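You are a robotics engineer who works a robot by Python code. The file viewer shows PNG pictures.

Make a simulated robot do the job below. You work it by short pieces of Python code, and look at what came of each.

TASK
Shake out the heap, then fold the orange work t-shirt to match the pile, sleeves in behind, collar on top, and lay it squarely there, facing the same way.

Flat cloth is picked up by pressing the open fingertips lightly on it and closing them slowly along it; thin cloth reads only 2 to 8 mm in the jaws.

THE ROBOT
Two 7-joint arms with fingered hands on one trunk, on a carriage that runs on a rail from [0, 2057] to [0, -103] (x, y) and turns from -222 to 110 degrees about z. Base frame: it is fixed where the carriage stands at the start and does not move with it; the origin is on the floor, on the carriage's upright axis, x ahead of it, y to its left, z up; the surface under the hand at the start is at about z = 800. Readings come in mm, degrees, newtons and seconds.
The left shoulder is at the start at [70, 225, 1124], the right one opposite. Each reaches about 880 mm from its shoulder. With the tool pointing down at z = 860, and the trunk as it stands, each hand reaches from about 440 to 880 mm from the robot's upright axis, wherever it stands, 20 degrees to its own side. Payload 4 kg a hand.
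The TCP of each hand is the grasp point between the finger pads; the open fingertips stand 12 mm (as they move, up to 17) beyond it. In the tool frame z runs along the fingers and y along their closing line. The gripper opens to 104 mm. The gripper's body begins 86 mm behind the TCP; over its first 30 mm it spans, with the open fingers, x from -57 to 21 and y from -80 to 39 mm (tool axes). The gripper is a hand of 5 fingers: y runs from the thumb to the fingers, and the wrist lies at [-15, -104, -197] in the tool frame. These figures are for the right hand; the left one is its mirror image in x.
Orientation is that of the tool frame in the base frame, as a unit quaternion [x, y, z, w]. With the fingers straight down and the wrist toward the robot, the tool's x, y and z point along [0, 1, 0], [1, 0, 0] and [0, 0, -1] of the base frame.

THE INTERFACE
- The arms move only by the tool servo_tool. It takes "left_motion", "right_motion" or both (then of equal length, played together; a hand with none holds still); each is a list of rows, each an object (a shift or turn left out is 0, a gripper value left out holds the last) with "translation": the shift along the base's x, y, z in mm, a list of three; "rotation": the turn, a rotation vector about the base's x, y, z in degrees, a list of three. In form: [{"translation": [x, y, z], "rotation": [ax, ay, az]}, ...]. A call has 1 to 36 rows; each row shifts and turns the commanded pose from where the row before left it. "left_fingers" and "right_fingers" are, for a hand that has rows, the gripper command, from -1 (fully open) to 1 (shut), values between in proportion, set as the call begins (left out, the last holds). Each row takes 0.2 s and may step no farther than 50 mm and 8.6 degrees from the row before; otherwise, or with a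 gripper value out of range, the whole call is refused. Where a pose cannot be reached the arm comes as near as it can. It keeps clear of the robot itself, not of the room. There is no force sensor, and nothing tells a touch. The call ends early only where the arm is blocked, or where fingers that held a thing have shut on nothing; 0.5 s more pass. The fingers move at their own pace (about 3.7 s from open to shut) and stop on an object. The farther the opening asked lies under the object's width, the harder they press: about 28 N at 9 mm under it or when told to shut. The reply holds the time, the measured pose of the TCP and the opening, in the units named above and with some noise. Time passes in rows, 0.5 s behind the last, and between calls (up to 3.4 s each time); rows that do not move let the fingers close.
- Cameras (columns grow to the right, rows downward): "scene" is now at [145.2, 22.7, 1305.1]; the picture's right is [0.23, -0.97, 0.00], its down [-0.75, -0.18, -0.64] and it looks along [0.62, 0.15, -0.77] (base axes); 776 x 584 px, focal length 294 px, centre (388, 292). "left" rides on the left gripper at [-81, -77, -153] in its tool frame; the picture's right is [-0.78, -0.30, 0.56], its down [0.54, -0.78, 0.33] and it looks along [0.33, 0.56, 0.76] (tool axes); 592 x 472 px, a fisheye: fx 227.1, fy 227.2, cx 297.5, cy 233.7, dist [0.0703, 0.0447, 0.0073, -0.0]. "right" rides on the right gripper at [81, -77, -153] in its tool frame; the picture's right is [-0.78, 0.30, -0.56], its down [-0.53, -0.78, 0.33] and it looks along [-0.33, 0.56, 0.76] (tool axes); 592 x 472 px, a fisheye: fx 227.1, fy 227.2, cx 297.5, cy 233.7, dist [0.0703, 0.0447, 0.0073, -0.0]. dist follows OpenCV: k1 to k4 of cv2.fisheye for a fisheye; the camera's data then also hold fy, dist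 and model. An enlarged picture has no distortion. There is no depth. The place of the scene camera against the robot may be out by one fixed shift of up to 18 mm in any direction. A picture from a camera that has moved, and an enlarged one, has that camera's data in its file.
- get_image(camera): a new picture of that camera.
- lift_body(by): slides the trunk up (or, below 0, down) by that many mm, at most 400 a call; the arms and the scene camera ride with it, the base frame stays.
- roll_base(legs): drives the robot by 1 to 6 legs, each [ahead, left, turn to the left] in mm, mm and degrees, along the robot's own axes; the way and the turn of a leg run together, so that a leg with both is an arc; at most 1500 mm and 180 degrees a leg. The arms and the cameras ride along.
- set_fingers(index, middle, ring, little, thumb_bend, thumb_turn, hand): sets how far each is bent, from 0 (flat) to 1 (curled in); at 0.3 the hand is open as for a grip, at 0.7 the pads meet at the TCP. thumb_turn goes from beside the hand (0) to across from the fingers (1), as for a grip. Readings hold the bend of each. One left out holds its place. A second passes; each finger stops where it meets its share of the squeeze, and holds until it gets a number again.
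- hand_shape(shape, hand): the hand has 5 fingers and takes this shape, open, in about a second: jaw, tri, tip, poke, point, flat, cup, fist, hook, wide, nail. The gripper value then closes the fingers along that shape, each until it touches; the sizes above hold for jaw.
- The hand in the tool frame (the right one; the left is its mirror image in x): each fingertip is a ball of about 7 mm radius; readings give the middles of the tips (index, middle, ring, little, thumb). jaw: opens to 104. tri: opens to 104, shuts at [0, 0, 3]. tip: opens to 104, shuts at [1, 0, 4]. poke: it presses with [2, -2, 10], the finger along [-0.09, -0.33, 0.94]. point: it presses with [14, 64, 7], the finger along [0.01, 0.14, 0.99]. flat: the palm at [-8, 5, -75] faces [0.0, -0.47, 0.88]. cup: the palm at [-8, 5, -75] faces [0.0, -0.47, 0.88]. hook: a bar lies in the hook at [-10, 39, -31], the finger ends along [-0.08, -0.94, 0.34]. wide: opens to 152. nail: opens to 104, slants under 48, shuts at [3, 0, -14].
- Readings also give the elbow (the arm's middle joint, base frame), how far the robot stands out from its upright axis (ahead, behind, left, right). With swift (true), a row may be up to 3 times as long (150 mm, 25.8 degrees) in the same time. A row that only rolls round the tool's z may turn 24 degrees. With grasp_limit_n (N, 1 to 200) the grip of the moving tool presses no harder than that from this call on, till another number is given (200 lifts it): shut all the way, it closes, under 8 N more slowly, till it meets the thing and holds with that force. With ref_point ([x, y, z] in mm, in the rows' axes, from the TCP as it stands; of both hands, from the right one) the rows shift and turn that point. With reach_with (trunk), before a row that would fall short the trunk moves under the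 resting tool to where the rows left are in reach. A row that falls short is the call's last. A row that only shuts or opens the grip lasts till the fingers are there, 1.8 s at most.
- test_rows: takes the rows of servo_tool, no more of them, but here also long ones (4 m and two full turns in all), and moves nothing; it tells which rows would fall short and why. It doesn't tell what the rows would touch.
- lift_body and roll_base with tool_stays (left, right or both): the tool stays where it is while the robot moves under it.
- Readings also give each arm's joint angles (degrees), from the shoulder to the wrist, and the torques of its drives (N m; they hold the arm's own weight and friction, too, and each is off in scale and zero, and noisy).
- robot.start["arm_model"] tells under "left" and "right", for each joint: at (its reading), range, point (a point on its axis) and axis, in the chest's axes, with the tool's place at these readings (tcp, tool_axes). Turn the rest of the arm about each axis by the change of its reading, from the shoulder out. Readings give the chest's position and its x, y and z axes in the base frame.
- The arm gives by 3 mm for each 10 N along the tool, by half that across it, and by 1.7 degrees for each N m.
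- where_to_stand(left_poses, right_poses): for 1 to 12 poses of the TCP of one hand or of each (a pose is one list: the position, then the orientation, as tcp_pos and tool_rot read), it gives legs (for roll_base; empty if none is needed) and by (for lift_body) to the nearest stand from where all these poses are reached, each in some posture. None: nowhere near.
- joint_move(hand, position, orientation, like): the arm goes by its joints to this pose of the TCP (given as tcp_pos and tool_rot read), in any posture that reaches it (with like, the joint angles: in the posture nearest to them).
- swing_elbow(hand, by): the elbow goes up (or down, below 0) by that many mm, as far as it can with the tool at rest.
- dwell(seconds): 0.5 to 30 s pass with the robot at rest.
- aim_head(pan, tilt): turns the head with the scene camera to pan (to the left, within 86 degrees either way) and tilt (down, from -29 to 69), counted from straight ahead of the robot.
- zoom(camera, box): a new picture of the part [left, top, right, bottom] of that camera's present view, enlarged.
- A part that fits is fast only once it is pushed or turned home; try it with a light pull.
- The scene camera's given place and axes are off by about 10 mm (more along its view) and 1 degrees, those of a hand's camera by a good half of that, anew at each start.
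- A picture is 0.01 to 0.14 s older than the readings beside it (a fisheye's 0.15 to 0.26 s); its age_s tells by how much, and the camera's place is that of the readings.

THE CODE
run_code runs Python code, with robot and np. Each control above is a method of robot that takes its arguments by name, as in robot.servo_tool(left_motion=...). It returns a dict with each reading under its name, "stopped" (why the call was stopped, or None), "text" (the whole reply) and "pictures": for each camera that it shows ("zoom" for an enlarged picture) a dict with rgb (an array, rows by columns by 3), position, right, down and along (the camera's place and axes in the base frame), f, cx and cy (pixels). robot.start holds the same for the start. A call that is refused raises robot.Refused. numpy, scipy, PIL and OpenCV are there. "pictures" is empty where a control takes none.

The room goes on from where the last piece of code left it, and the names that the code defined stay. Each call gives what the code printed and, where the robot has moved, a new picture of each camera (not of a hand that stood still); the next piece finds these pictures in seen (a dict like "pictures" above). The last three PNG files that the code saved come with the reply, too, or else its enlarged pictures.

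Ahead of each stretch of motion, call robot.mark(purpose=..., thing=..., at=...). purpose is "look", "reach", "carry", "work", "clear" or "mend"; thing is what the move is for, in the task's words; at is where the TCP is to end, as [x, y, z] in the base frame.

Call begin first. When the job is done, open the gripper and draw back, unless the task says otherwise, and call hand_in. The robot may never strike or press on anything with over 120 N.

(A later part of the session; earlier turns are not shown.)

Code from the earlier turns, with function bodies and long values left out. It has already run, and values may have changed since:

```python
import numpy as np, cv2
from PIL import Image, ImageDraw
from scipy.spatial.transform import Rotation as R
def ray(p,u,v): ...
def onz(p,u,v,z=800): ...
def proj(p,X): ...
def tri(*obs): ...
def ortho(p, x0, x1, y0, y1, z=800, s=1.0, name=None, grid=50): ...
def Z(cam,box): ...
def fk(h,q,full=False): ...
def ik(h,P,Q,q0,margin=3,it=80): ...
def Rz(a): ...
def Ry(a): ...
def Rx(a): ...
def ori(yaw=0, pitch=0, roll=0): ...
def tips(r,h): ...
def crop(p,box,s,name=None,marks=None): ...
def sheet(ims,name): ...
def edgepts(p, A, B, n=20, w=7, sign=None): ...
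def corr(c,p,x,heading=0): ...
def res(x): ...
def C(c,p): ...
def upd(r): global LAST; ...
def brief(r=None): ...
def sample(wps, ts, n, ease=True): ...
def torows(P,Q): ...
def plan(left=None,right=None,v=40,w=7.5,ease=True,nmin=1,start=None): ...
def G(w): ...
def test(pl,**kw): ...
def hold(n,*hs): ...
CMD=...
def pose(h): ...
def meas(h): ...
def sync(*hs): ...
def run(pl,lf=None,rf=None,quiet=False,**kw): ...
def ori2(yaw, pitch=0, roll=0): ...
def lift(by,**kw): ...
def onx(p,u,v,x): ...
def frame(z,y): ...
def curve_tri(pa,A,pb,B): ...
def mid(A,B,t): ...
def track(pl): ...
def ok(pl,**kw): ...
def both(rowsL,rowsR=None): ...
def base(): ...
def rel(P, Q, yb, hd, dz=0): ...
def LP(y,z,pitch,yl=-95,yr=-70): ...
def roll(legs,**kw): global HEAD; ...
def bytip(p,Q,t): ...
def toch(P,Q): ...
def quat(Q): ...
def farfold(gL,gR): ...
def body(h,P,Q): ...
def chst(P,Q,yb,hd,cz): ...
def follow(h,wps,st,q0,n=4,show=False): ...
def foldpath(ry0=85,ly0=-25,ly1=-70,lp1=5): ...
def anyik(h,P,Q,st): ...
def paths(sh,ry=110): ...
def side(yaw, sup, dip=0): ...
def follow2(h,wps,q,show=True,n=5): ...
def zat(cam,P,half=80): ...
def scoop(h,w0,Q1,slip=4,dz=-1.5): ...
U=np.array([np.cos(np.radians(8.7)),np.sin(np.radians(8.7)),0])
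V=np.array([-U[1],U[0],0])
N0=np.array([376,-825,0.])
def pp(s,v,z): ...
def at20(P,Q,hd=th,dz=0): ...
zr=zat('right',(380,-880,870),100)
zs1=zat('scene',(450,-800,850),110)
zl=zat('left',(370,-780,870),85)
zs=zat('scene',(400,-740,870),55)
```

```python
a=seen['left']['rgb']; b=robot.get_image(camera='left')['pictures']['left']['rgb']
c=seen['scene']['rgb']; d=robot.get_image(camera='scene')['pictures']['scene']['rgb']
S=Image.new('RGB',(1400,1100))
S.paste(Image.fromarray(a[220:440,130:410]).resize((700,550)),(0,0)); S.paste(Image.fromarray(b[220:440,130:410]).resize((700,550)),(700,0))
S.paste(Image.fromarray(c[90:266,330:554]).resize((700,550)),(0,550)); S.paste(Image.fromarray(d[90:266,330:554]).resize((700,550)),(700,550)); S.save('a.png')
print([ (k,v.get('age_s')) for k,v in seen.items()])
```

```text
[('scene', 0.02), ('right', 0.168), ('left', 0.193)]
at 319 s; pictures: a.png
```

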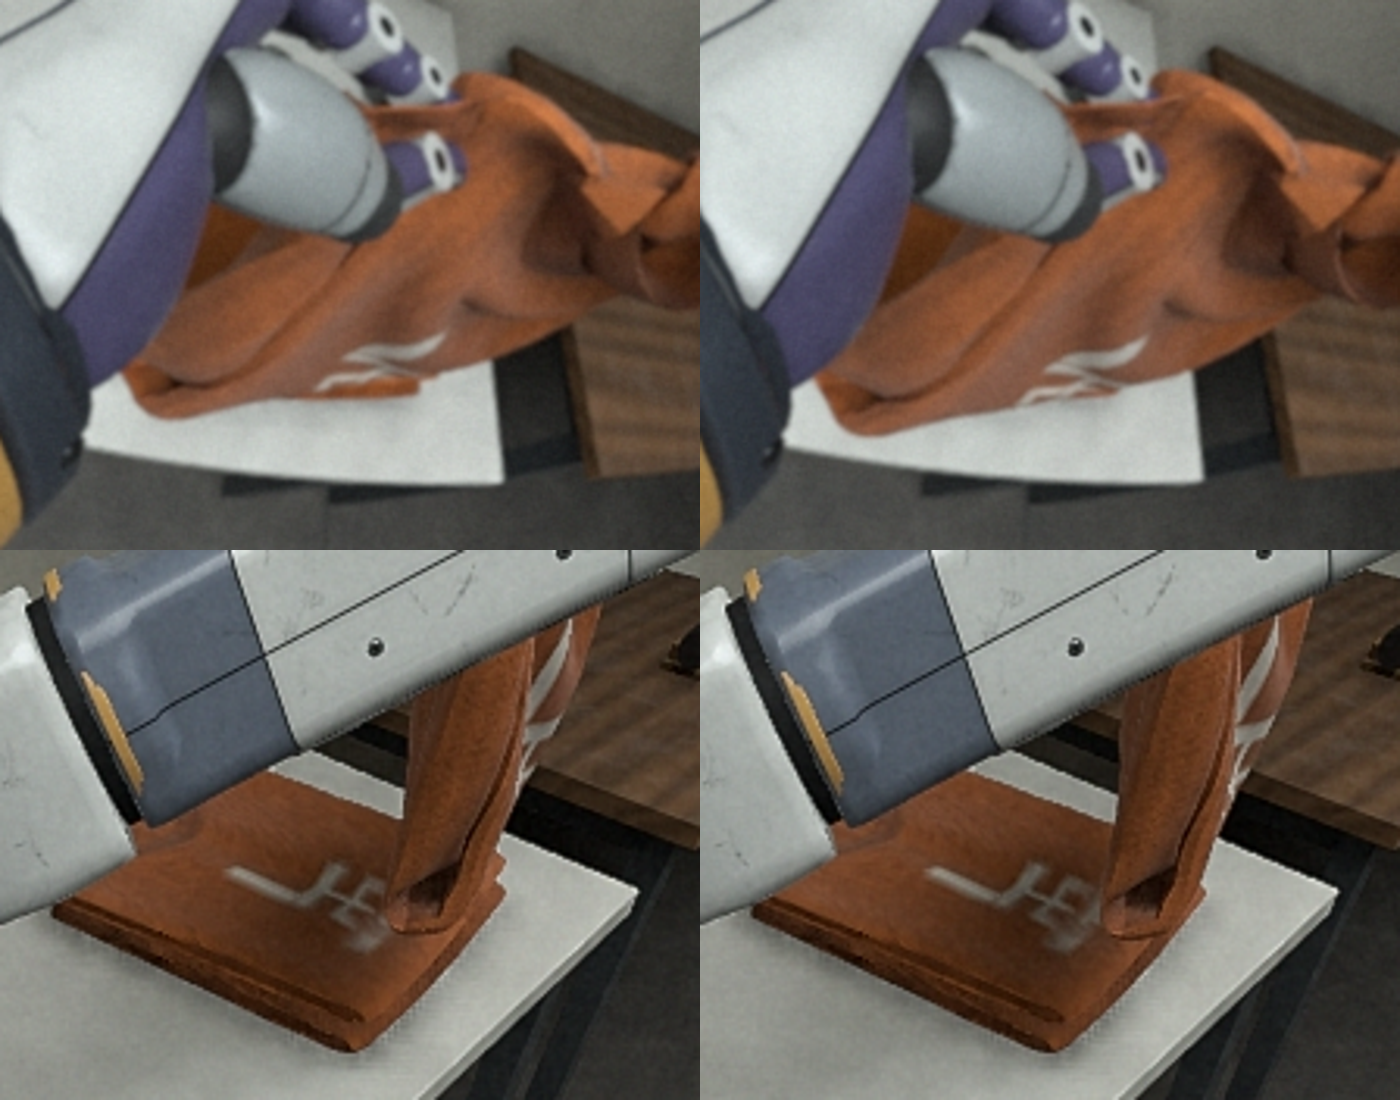

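```python
robot.mark(purpose='carry',thing='folded orange t-shirt to the pile',at=(CMD['right'][0]-[0,0,90]).tolist())
zsA=zat('scene',(480,-760,830),75)
r=lift(-90); brief()
zsB=zat('scene',(480,-760,830),75)
Image.fromarray(zsA['rgb']).save('a.png'); Image.fromarray(zsB['rgb']).save('b.png')
zl=zat('left',(350,-760,860),85); Image.fromarray(zl['rgb']).save('c.png')
```

```text
t 321.1 stopped None base [5.2, -99.8, -46.6] chest z 1021.0
  left [359.6, -699.5, 1110.4] z [0.32, -0.89, -0.34] y [0.95, 0.32, 0.04] w 0.0 q [90.8, -15.7, -64.2, 66.1, 1.4, -99.4, 144.2] elb [355.0, -304.0, 1034.0]
  right [388.9, -891.8, 1113.3] z [0.52, -0.28, -0.81] y [0.71, -0.38, 0.59] w 0.0 q [90.4, 24.6, -36.6, 44.8, 60.8, -52.9, -12.6] elb [8.0, -624.0, 1039.0]
at 323 s; pictures: scene, right, left, a.png, b.png, c.png
```

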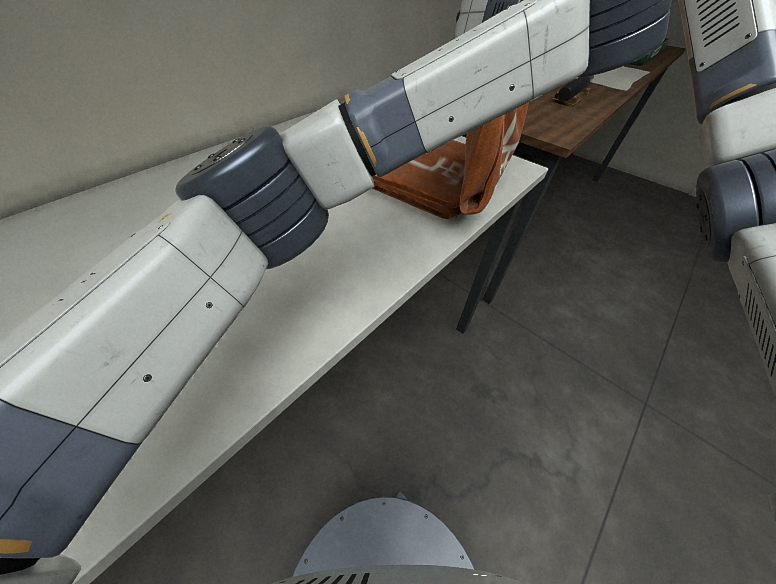

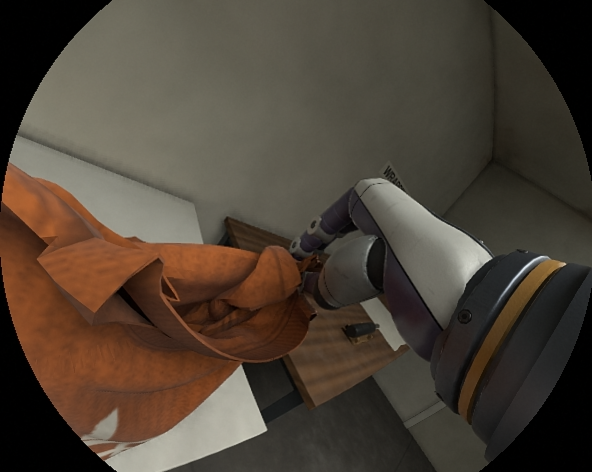

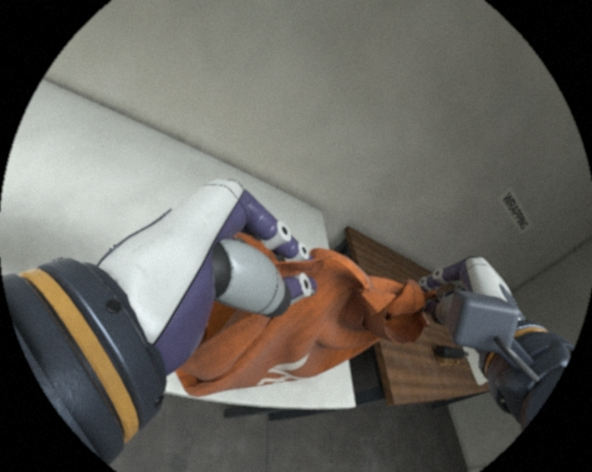

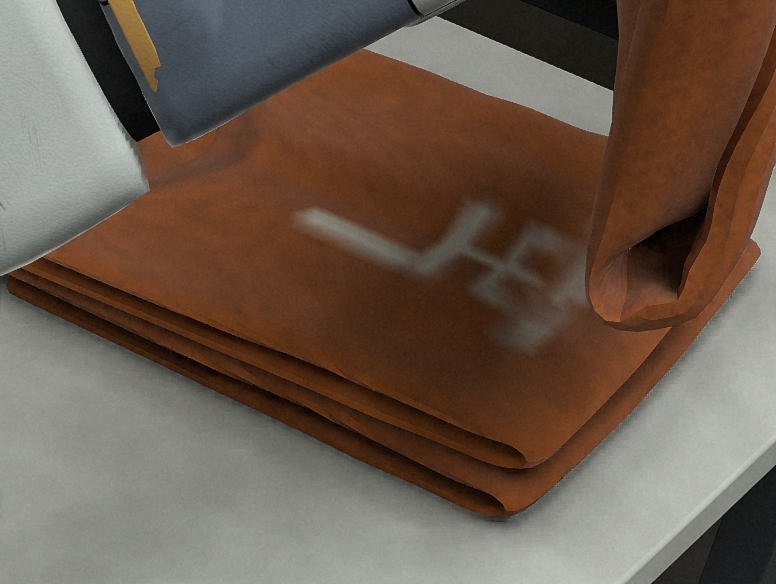

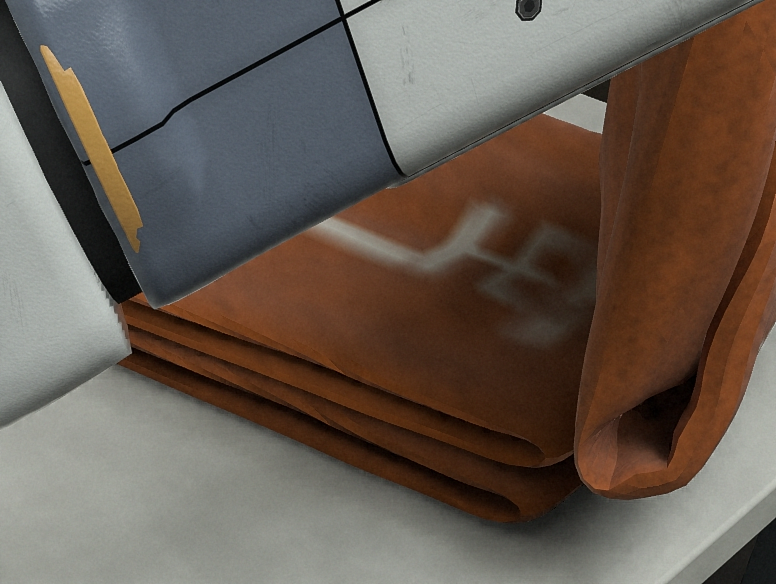

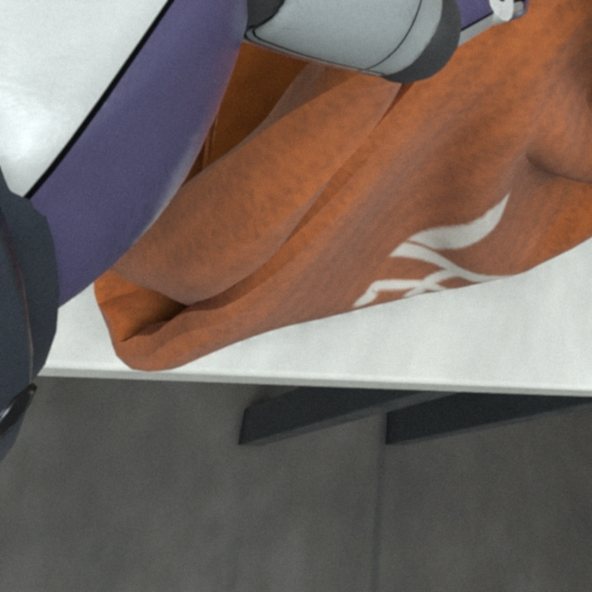

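```python
def sv(X): return (round(float((X-N0)@U)),round(float((X-N0)@V)),round(float(X[2])))
for k,a,b in(('top loop',(526,460),(543,458)),('bottom loop',(505,510),(519,512)),('print tip',(474,207),(484,208)),('print v',(424,268),(430,262)),('print low',(527,338),(527,333))):
    X,e=tri((zsA,*a),(zsB,*b)); print(k,X.round(),e,sv(X))
for k,a,b in(('hole top',(698,365),(188,306)),('hole corner',(668,463),(122,340)),('loop left',(622,413),(104,305))):
    X,e=tri((zsB,*a),(zl,*b)); print(k,X.round(),e,sv(X))
zs2=zat('scene',(350,-800,900),60); 
D=Image.fromarray(zs2['rgb']); d=ImageDraw.Draw(D)
for s in(-60,-30,0,30,60):
    for v,c in((170,'red'),(28,'yellow'),(-114,'cyan')):
        u_,v_=proj(zs2,pp(s,v,860)[None])[0]; d.ellipse([u_-3,v_-3,u_+3,v_+3],fill=c); d.text((u_+4,v_),str(s),fill=c)
D.save('a.png')
print('table corner',sv(np.array([300,-1060,800.])))
```

```text
top loop [ 359. -709.  826.] [0.1, 0.1] (1, 117, 826)
bottom loop [ 352. -686.  816.] [0.3, 0.3] (-3, 141, 816)
print tip [ 492. -848.  834.] [0.8, 0.8] (111, -40, 834)
print v [ 469. -773.  844.] [0.6, 0.6] (100, 38, 844)
print low [ 408. -770.  835.] [3.3, 3.3] (40, 49, 835)
hole top [ 303. -684.  905.] [5.9, 5.9] (-51, 150, 905)
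hole corner [ 295. -667.  878.] [5.4, 5.4] (-56, 168, 878)
loop left [ 306. -652.  898.] [1.7, 1.7] (-43, 181, 898)
table corner (-111, -221, 800)
at 323 s; pictures: a.png
```

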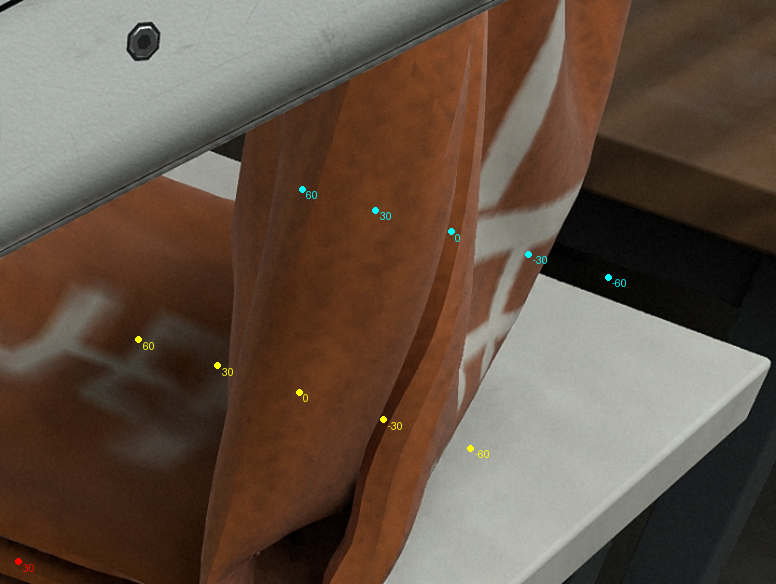

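```python
robot.mark(purpose='carry',thing='folded orange t-shirt onto the pile',at=pp(0,-100,1103).tolist())
pl=plan(left=[(pp(44,92,1100),side(-70,88,20))],right=[(pp(0,-100,1103),ori2(-30,36))],v=10)
if ok(pl): r=run(pl)
def overlay(z,name,zz=850,ss=(-60,-30,0,30,60),vs=((136,'red'),(-6,'yellow'),(-148,'cyan'))):
    D=Image.fromarray(z['rgb']); d=ImageDraw.Draw(D)
    for s in ss:
        for v,c in vs:
            u_,v_=proj(z,pp(s,v,zz)[None])[0]; d.ellipse([u_-3,v_-3,u_+3,v_+3],fill=c); d.text((u_+4,v_),str(s),fill=c)
    D.save(name)
zs=zat('scene',(380,-790,880),65); overlay(zs,'a.png')
zl=zat('left',(370,-790,860),100); overlay(zl,'b.png')
zr=zat('right',(390,-900,860),100); overlay(zr,'c.png')
```

```text
6 rows OK
t 324.9 stopped None base [5.2, -99.8, -46.6] chest z 1022.7
  left [406.5, -727.8, 1099.2] z [0.33, -0.88, -0.34] y [0.94, 0.34, 0.03] w 0.0 q [96.3, -13.9, -73.7, 55.6, 12.3, -89.3, 149.8] elb [361.0, -299.0, 1064.0]
  right [391.6, -924.0, 1101.7] z [0.51, -0.29, -0.81] y [0.7, -0.41, 0.59] w 0.0 q [93.7, 21.0, -35.6, 31.4, 62.9, -48.8, -20.6] elb [26.0, -615.0, 1059.0]
  meas-cmd {'left': [0.9, -0.4, -0.8], 'right': [0.5, -0.1, -1.3]}
at 325 s; pictures: scene, right, left, a.png, b.png, c.png
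```

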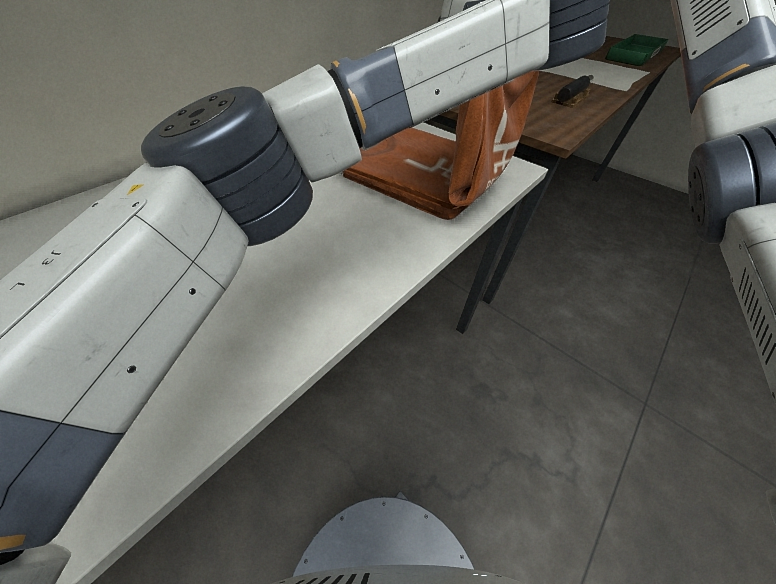

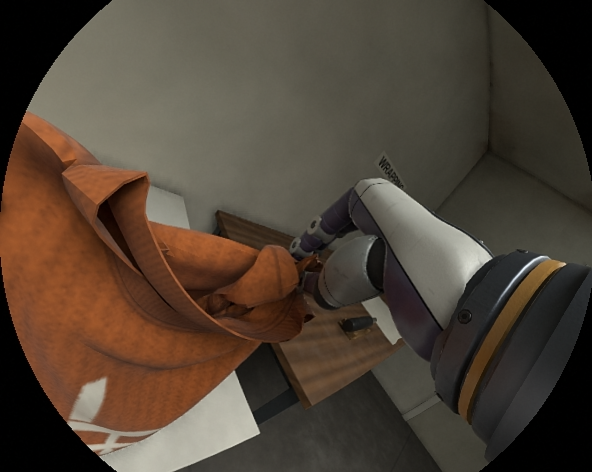

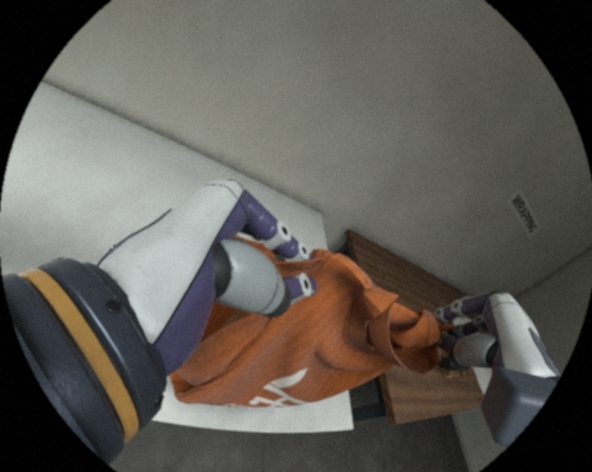

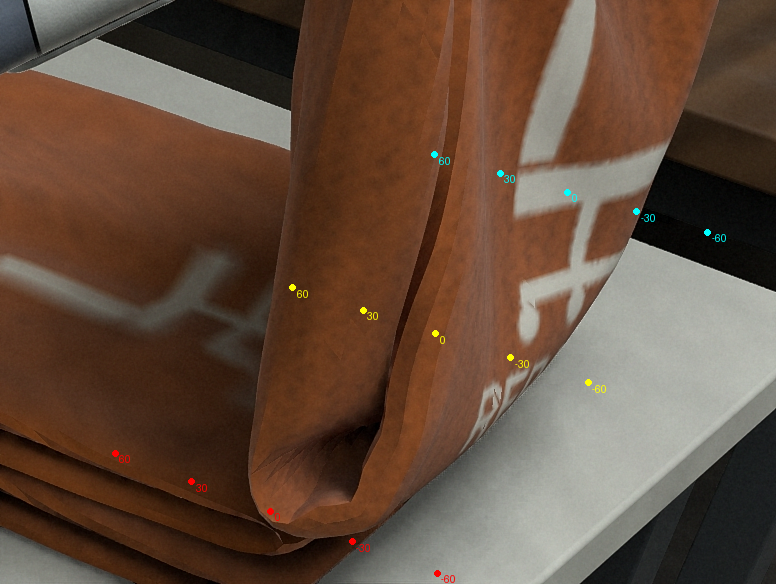

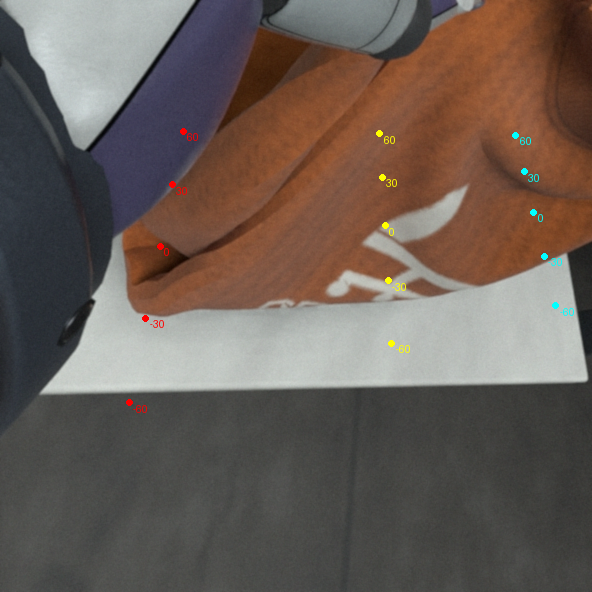

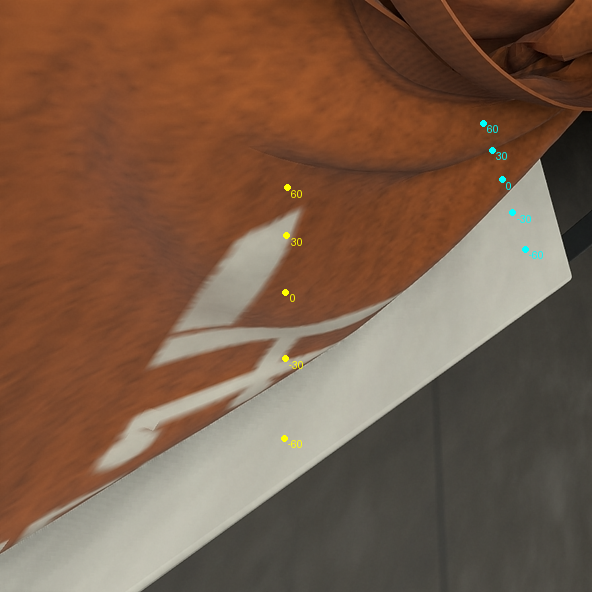

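```python
for k,obs in {'bar left':[(zs,517,196),(zl,371,240),(zr,157,352)],'junction':[(zs,591,200),(zl,420,268),(zr,286,340)],'ball1':[(zs,529,325),(zl,335,290),(zr,112,460)],'low bar left':[(zs,522,290),(zl,345,275),(zr,138,420)],'low junction':[(zs,581,272),(zl,395,288),(zr,260,375)],'blade tip':[(zl,469,184),(zr,301,209)]}.items():
    X,e=tri(*obs); print(k,sv(X),e)
X,e=tri((zs,352,501),(zl,133,289)); print('hole corner',sv(X),e)
zw=zat('scene',(400,-860,980),70); Image.fromarray(zw['rgb']).save('a.png')
zw2=zat('right',(400,-900,1000),170); Image.fromarray(zw2['rgb']).save('b.png')
```

```text
bar left (-19, 40, 926) [7.4, 3.7, 5.1]
junction (-35, 6, 916) [7.6, 4.7, 3.3]
ball1 (-36, 44, 888) [7.7, 4.6, 4.4]
low bar left (-30, 42, 897) [7.1, 4.8, 4.5]
low junction (-40, 10, 894) [8.0, 4.3, 4.5]
blade tip (-4, 14, 983) [1.0, 1.0]
hole corner (-24, 146, 870) [5.1, 5.1]
at 325 s; pictures: a.png, b.png
```

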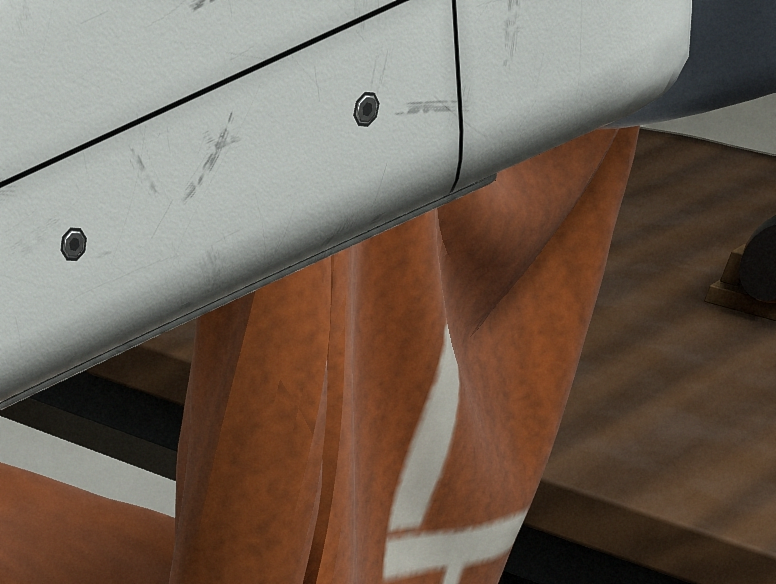

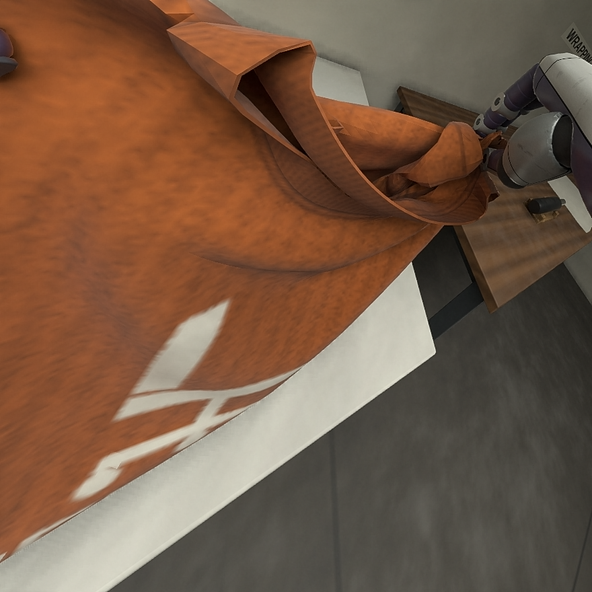

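```python
robot.mark(purpose='carry',thing='folded orange t-shirt onto the pile',at=pp(108,-101,1048).tolist())
Lw=[(pp(76,88,1094),side(-69,94,19)),(pp(138,88,1042),side(-67,110,17))]
Rw=[(pp(42,-105,1096),ori2(-33,41)),(pp(108,-101,1048),ori2(-37,49))]
pl=plan(left=Lw,right=Rw,v=12)
tr=track(pl); print(np.linalg.norm(tr['left']-tr['right'],axis=1).round())
if ok(pl): r=run(pl)
zs=zat('scene',(420,-800,880),75); overlay(zs,'a.png',zz=845)
zl=zat('left',(400,-790,860),120); overlay(zl,'b.png',zz=845)
zr=zat('right',(400,-870,860),130); overlay(zr,'c.png',zz=845)
```

```text
[197. 197. 196. 196. 196. 195. 194. 194. 193. 192. 191.]
11 rows OK
t 328.6 stopped None base [5.2, -99.8, -46.6] chest z 1022.5
  left [499.5, -717.7, 1041.2] z [0.38, -0.88, -0.29] y [0.82, 0.46, -0.33] w 0.0 q [94.6, -8.2, -77.1, 50.0, 23.6, -83.5, 168.5] elb [392.0, -283.0, 1054.0]
  right [496.4, -909.9, 1046.4] z [0.61, -0.45, -0.66] y [0.52, -0.4, 0.75] w 0.0 q [86.2, 10.8, -38.9, 27.5, 47.9, -21.4, -5.6] elb [81.0, -585.0, 1016.0]
  meas-cmd {'left': [0.4, -0.6, -0.8], 'right': [-1.6, -1.4, -1.6]}
Traceback (most recent call last):
  File "code150", line 9, in <module>
    zr=zat('right',(400,-870,860),130); overlay(zr,'c.png',zz=845)
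                                        ~~~~~~~^^^^^^^^^^^^^^^^^^^
  File "code148", line 8, in overlay
    u_,v_=proj(z,pp(s,v,zz)[None])[0]; d.ellipse([u_-3,v_-3,u_+3,v_+3],fill=c); d.text((u_+4,v_),str(s),fill=c)
                                                                                ~~~~~~^^^^^^^^^^^^^^^^^^^^^^^^^
ValueError: cannot convert float NaN to integer
at 329 s; pictures: scene, right, left, a.png, b.png
```

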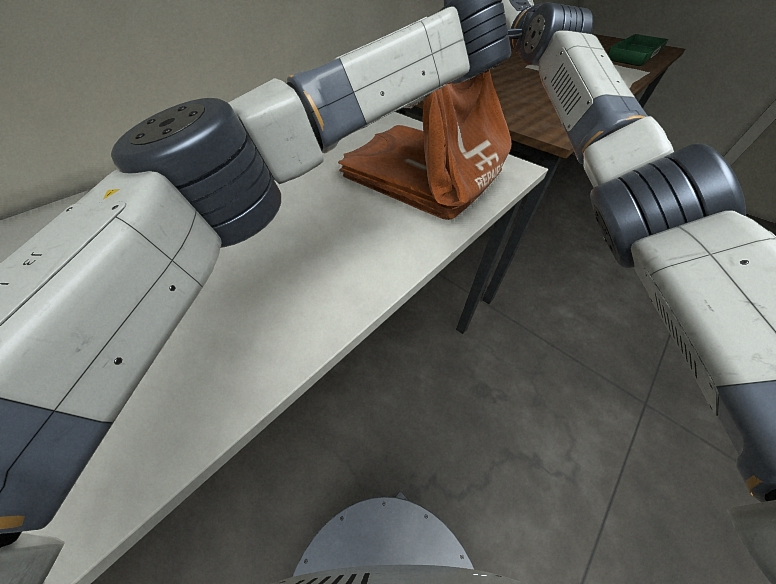

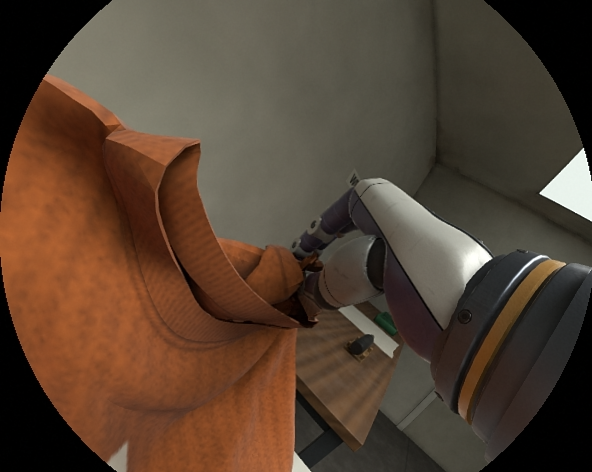

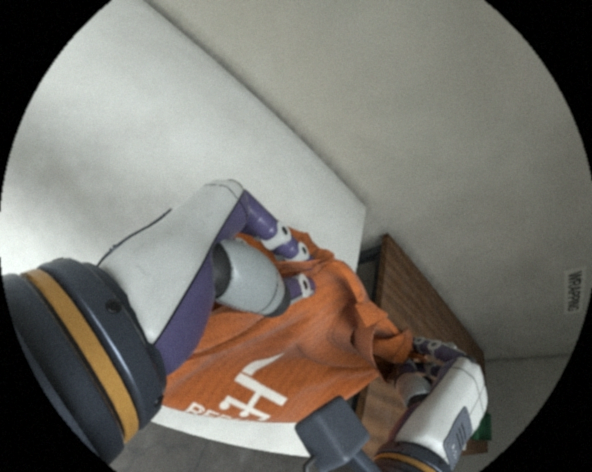

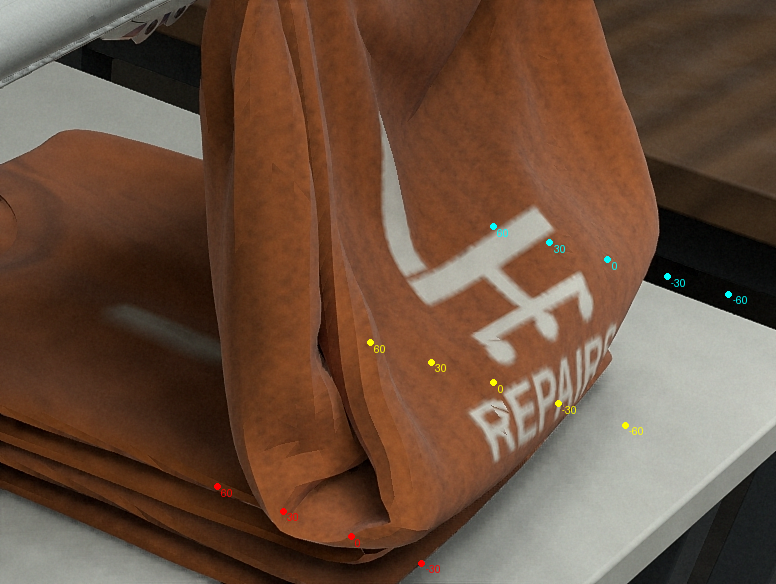

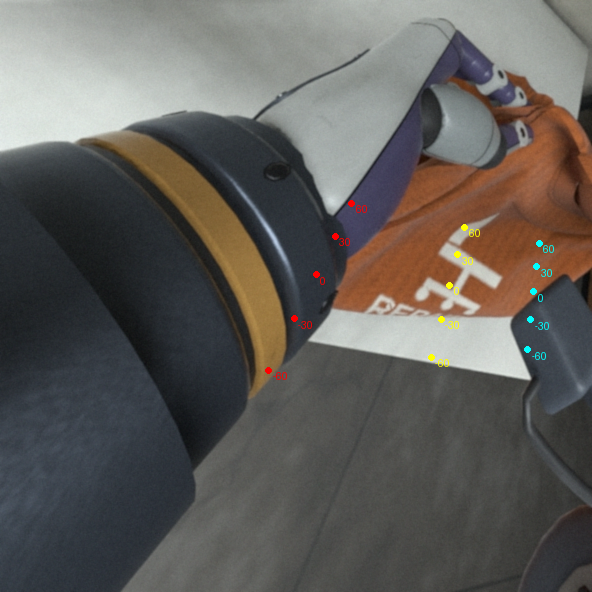

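```python
def overlay(z,name,zz=850,ss=(-60,-30,0,30,60),vs=((136,'red'),(-6,'yellow'),(-148,'cyan'))):
    D=Image.fromarray(z['rgb']); d=ImageDraw.Draw(D)
    for s in ss:
        for v,c in vs:
            u_,v_=proj(z,pp(s,v,zz)[None])[0]
            if np.isfinite(u_) and abs(u_)<5000 and abs(v_)<5000: d.ellipse([u_-3,v_-3,u_+3,v_+3],fill=c); d.text((u_+4,v_),str(s),fill=c)
    D.save(name)
def fingerpts(h,P,Q,w=0):
    s=1 if h=='right' else -1
    pts={'index':[6,7+w/2,4],'ring':[-27,8+w/2,0],'little':[-42,10+w/2,-12],'kn_little':[-50,45+w/3,-60],'kn_index':[10,50+w/3,-55],'back':[-50,39,-90],'thumb':[0,-8-w/2,3],'thumbbase':[0,-60,-75],'cam':[81,-77,-153],'wrist':[-15,-104,-197]}
    return {k:sv(np.array(P)+Q@np.array([s*v[0],v[1],v[2]])) for k,v in pts.items()}
for sup in(150,140):
    Lw=[(pp(200,89,980),side(-66,124,16)),(pp(246,91,916),side(-64,sup-10,14)),(pp(267,92,874),side(-62,sup,14))]
    Rw=[(pp(148,-84,1016),ori2(-38,54)),(pp(176,-62,988),ori2(-38,56)),(pp(188,-50,966),ori2(-38,56))]
    pl=plan(left=Lw,right=Rw,v=14); ok(pl)
    print(fingerpts('left',*Lw[-1])); 
print(fingerpts('right',*Rw[-1]))
```

```text
16 rows OK
{'index': (276, 92, 870), 'ring': (247, 90, 854), 'little': (231, 99, 848), 'kn_little': (223, 155, 826), 'kn_index': (278, 162, 850), 'back': (211, 180, 839), 'thumb': (265, 86, 880), 'thumbbase': (219, 139, 943), 'cam': (256, 218, 1015), 'wrist': (149, 232, 1002)}
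16 rows OK
{'index': (277, 92, 872), 'ring': (250, 92, 851), 'little': (236, 102, 843), 'kn_little': (234, 159, 824), 'kn_index': (284, 163, 856), 'back': (221, 184, 836), 'thumb': (264, 86, 879), 'thumbbase': (210, 137, 937), 'cam': (239, 211, 1019), 'wrist': (135, 231, 990)}
{'index': (197, -51, 970), 'ring': (171, -72, 973), 'little': (154, -76, 981), 'kn_little': (135, -66, 1037), 'kn_index': (183, -30, 1038), 'back': (115, -46, 1049), 'thumb': (187, -49, 958), 'thumbbase': (122, 20, 958), 'cam': (130, 129, 988), 'wrist': (25, 101, 990)}
at 329 s; pictures: scene
```

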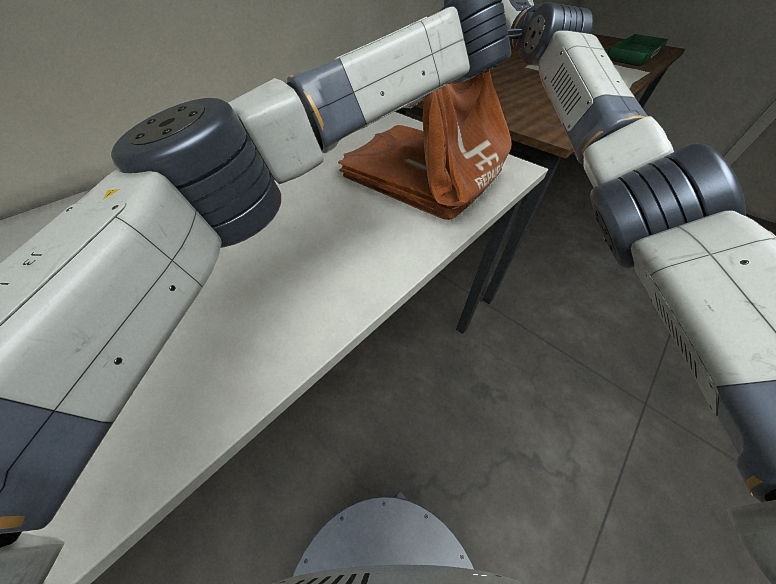

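```python
def poses(pl):
    out={}
    for m,v in pl.items():
        h=m.split('_')[0]; P,Q=CMD[h]; L=[]
        for x in v:
            P=P+np.array(x['translation']); Q=R.from_rotvec(np.radians(x['rotation'])).as_matrix()@Q; L.append((P,Q))
        out[h]=L
    return out
def mind(pl):
    o=poses(pl); res=[]
    for (PL,QL),(PR,QR) in zip(o['left'],o['right']):
        cam=PR+QR@np.array([81,-77,-153]); wr=PR+QR@np.array([-15,-104,-197])
        Lp=[PL+QL@np.array(v) for v in([0,-8,3],[0,-35,-35],[0,-60,-75],[0,-70,-115],[10,-85,-160],[15,-104,-197])]
        res.append((round(min(np.linalg.norm(cam-p) for p in Lp)),round(min(np.linalg.norm(wr-p) for p in Lp))))
    return res
Lw=[(pp(202,89,982),side(-66,126,17)),(pp(247,91,922),side(-64,144,18)),(pp(266,92,883),side(-63,155,19))]
for ro in(0,-15,15):
    Rw=[(pp(138,-88,1022),ori2(-38,53,ro*.6)),(pp(172,-65,990),ori2(-38,56,ro)),(pp(187,-51,970),ori2(-38,56,ro))]
    pl=plan(left=Lw,right=Rw,v=14); ok(pl); print(ro,mind(pl)); print(fingerpts('right',*Rw[-1]))
print(fingerpts('left',*Lw[-1]))
```

```text
15 rows OK
0 [(66, 157), (67, 161), (68, 165), (69, 169), (71, 173), (73, 177), (76, 181), (78, 184), (81, 184), (83, 184), (84, 184), (85, 185), (87, 186), (89, 187), (90, 188)]
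{'index': (196, -52, 974), 'ring': (170, -73, 977), 'little': (153, -77, 985), 'kn_little': (134, -67, 1041), 'kn_index': (182, -31, 1042), 'back': (114, -47, 1053), 'thumb': (186, -50, 962), 'thumbbase': (121, 19, 962), 'cam': (129, 128, 992), 'wrist': (24, 100, 994)}
15 rows OK
-15 [(65, 154), (63, 154), (61, 154), (58, 153), (55, 153), (52, 151), (50, 149), (47, 147), (45, 142), (43, 137), (42, 133), (46, 134), (49, 135), (48, 136), (49, 137)]
{'index': (196, -54, 973), 'ring': (167, -68, 981), 'little': (151, -67, 991), 'kn_little': (140, -49, 1047), 'kn_index': (195, -24, 1040), 'back': (127, -24, 1058), 'thumb': (185, -50, 962), 'thumbbase': (137, 30, 961), 'cam': (171, 138, 977), 'wrist': (63, 134, 992)}
15 rows right hand would fall short: row 10 (row 10: the arm is stretched; short by 9.0 mm and 1.0 degrees; the last pose is in reach with the trunk moved by -50.0 mm; with reach_with the robot looks for a place from which the rows are in reach)
15 [(68, 160), (71, 167), (76, 175), (82, 184), (89, 193), (96, 202), (104, 211), (111, 218), (118, 224), (123, 230), (127, 234), (130, 235), (130, 235), (130, 236), (130, 236)]
{'index': (196, -51, 975), 'ring': (175, -76, 973), 'little': (159, -85, 979), 'kn_little': (132, -86, 1032), 'kn_index': (171, -41, 1043), 'back': (108, -71, 1044), 'thumb': (186, -49, 962), 'thumbbase': (109, 4, 961), 'cam': (90, 109, 1001), 'wrist': (-7, 59, 988)}
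{'index': (275, 92, 878), 'ring': (244, 91, 865), 'little': (228, 100, 862), 'kn_little': (217, 157, 844), 'kn_index': (274, 164, 862), 'back': (206, 181, 859), 'thumb': (264, 86, 889), 'thumbbase': (225, 135, 959), 'cam': (270, 210, 1031), 'wrist': (162, 224, 1030)}
at 329 s; pictures: scene
```

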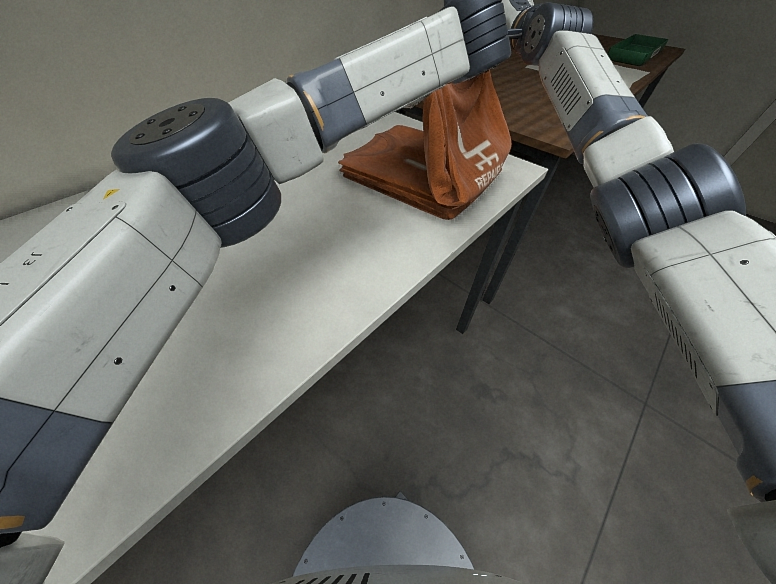

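```python
robot.mark(purpose='carry',thing='folded orange t-shirt onto the pile',at=Lw[-1][0].tolist())
Rw=[(pp(138,-88,1022),ori2(-38,53,0)),(pp(172,-65,990),ori2(-38,56,0)),(pp(187,-51,970),ori2(-38,56,0))]
pl=plan(left=Lw,right=Rw,v=15)
if ok(pl): r=run(pl)
zs=zat('scene',(500,-780,870),85); overlay(zs,'a.png',zz=845,ss=(-30,0,30,280,320))
zl=zat('left',(580,-760,860),150); overlay(zl,'b.png',zz=840,ss=(0,280,320))
```

```text
14 rows OK
t 332.7 stopped None base [5.2, -99.8, -46.6] chest z 1022.5
  left [625.2, -693.7, 881.7] z [0.43, -0.84, -0.33] y [0.24, 0.46, -0.86] w 0.0 q [79.4, -11.6, -29.0, 25.4, 6.9, -68.6, 172.9] elb [382.0, -287.0, 979.0]
  right [567.2, -848.6, 969.5] z [0.66, -0.51, -0.56] y [0.44, -0.34, 0.83] w 0.0 q [74.3, -1.8, -19.3, 28.4, 2.3, -8.6, 15.9] elb [128.0, -535.0, 949.0]
  meas-cmd {'left': [0.2, 0.1, -1.3], 'right': [-1.3, -1.5, -0.5]}
at 333 s; pictures: scene, right, left, a.png, b.png
```

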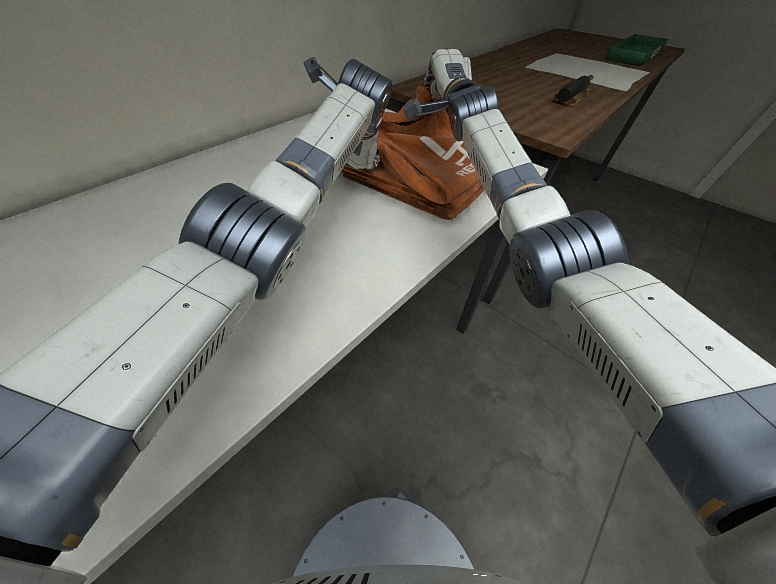

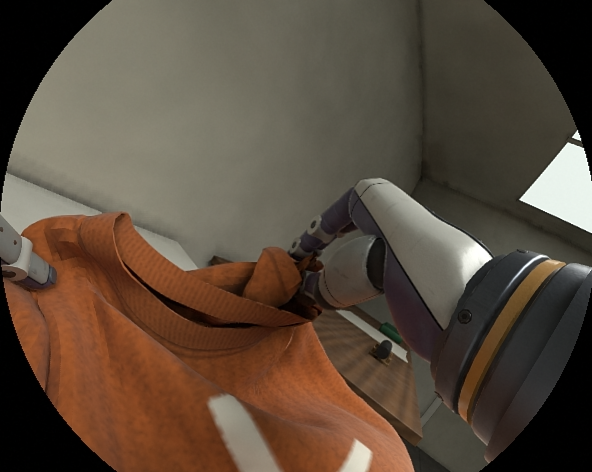

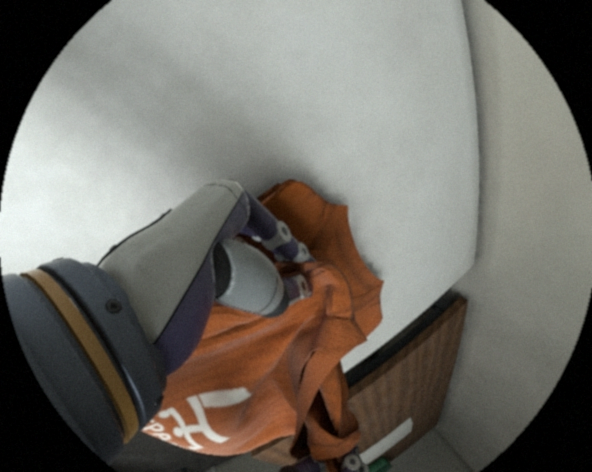

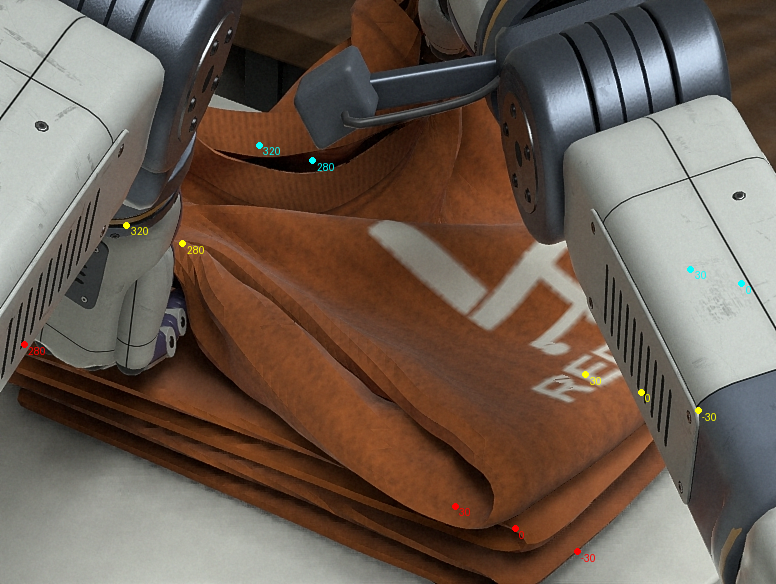

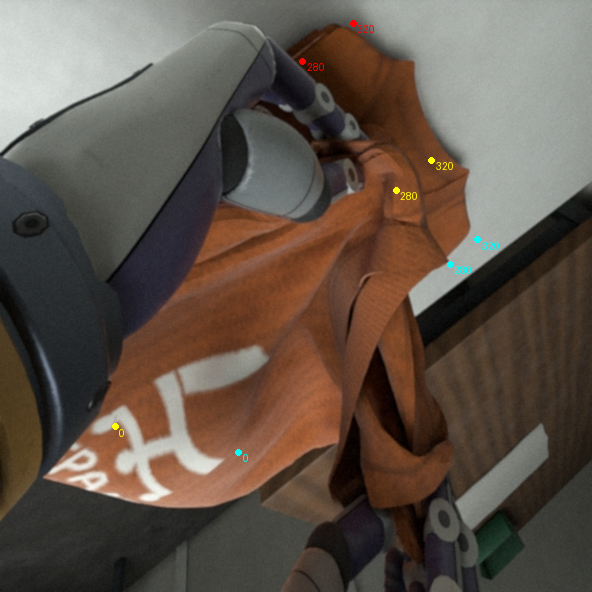

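```python
PL,QL=CMD['left']
robot.mark(purpose='clear',thing='left shoulder of the orange t-shirt',at=[545,-565,975])
p1=plan(left=[(PL+V*5+[0,0,4],QL)],nmin=5,ease=False)
P1=PL+V*5+[0,0,4]
p2=plan(left=[(P1-QL[:,2]*55,QL),((545,-565,975),side(-58,115,28))],v=20,start={'left':(P1,QL)})
if ok({'left_motion':p1['left_motion']+p2['left_motion']}):
    r=run(p1,lf=G(24),quiet=True); print(r['t'],r['left_grip_width'])
    r=run(p2)
zs=zat('scene',(520,-780,870),85); overlay(zs,'a.png',zz=845,ss=(-30,0,30,280,320))
zl=zat('left',(560,-760,860),120); overlay(zl,'b.png',zz=840,ss=(0,280,320))
```

```text
14 rows OK
334.9 25.5
t 337.2 stopped None base [5.2, -99.8, -46.6] chest z 1023.3
  left [544.3, -565.6, 974.2] z [0.47, -0.75, -0.47] y [0.66, 0.65, -0.37] w 25.5 q [69.2, 3.2, -46.3, 83.3, -1.5, -112.6, 152.0] elb [438.0, -226.0, 916.0]
  right [567.2, -848.8, 968.9] z [0.66, -0.51, -0.56] y [0.44, -0.34, 0.83] w 0.0 q [74.3, -1.8, -19.3, 28.2, 2.3, -8.4, 15.9] elb [128.0, -535.0, 950.0]
  meas-cmd {'left': [-0.7, -0.6, -0.8], 'right': [-1.3, -1.7, -1.1]}
at 337 s; pictures: scene, left, a.png, b.png
```

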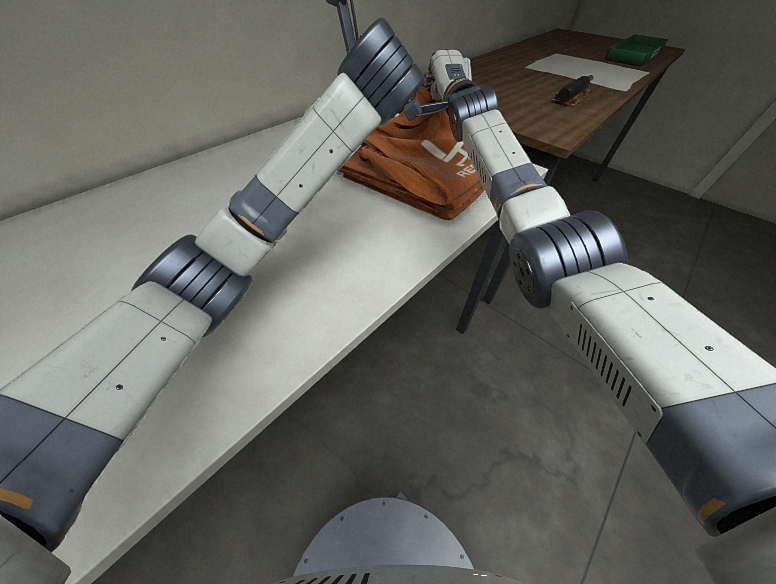

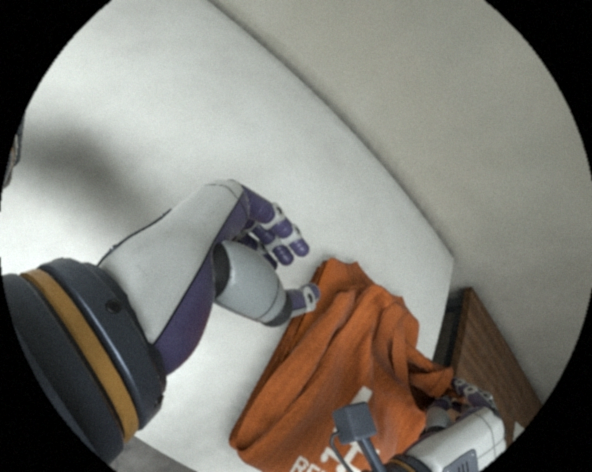

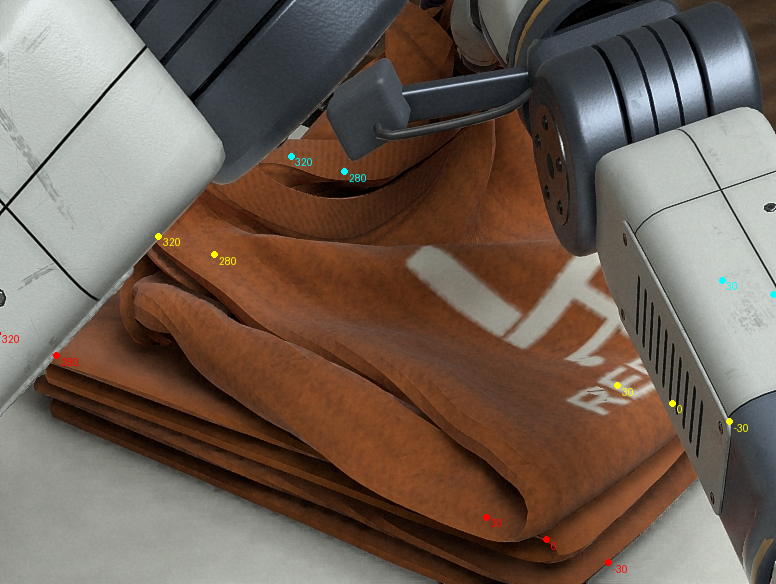

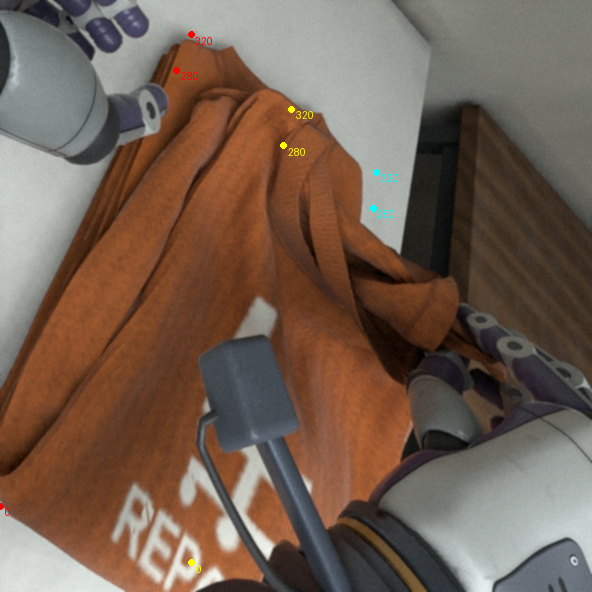

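```python
def orthosv(p,z,name=None,s0=-60,s1=400,v0=-220,v1=220,sc=1.8,grid=40):
    H=int((s1-s0)*sc);W=int((v1-v0)*sc)
    ss=s1-np.arange(H)/sc; vs=v1-np.arange(W)/sc
    Vv,Ss=np.meshgrid(vs,ss); P=N0+Ss[...,None]*U+Vv[...,None]*V+[0,0,z]
    uv=np.nan_to_num(proj(p,P),nan=-10).astype(np.float32)
    I=Image.fromarray(cv2.remap(np.ascontiguousarray(p['rgb']),uv[...,0],uv[...,1],cv2.INTER_CUBIC)); D=ImageDraw.Draw(I,'RGBA')
    for s in range(int(np.ceil(s0/grid))*grid,s1+1,grid): D.line([(0,(s1-s)*sc),(W,(s1-s)*sc)],fill=(0,0,255,45)); D.text((2,(s1-s)*sc),str(s),fill=(0,0,220))
    for v in range(int(np.ceil(v0/grid))*grid,v1+1,grid): D.line([((v1-v)*sc,0),((v1-v)*sc,H)],fill=(0,0,255,45)); D.text(((v1-v)*sc+2,2),str(v),fill=(0,0,220))
    if name: I.save(name)
    return I
zl=zat('left',(540,-770,860),150); orthosv(zl,865,'a.png')
zr=zat('right',(620,-740,870),130); Image.fromarray(zr['rgb']).save('b.png')
zl2=zat('left',(620,-720,870),60); Image.fromarray(zl2['rgb']).save('c.png')
print(zl['position'].round(),zr['position'].round())
```

```text
[ 468. -514. 1132.] [ 483. -687.  987.]
at 337 s; pictures: a.png, b.png, c.png
```

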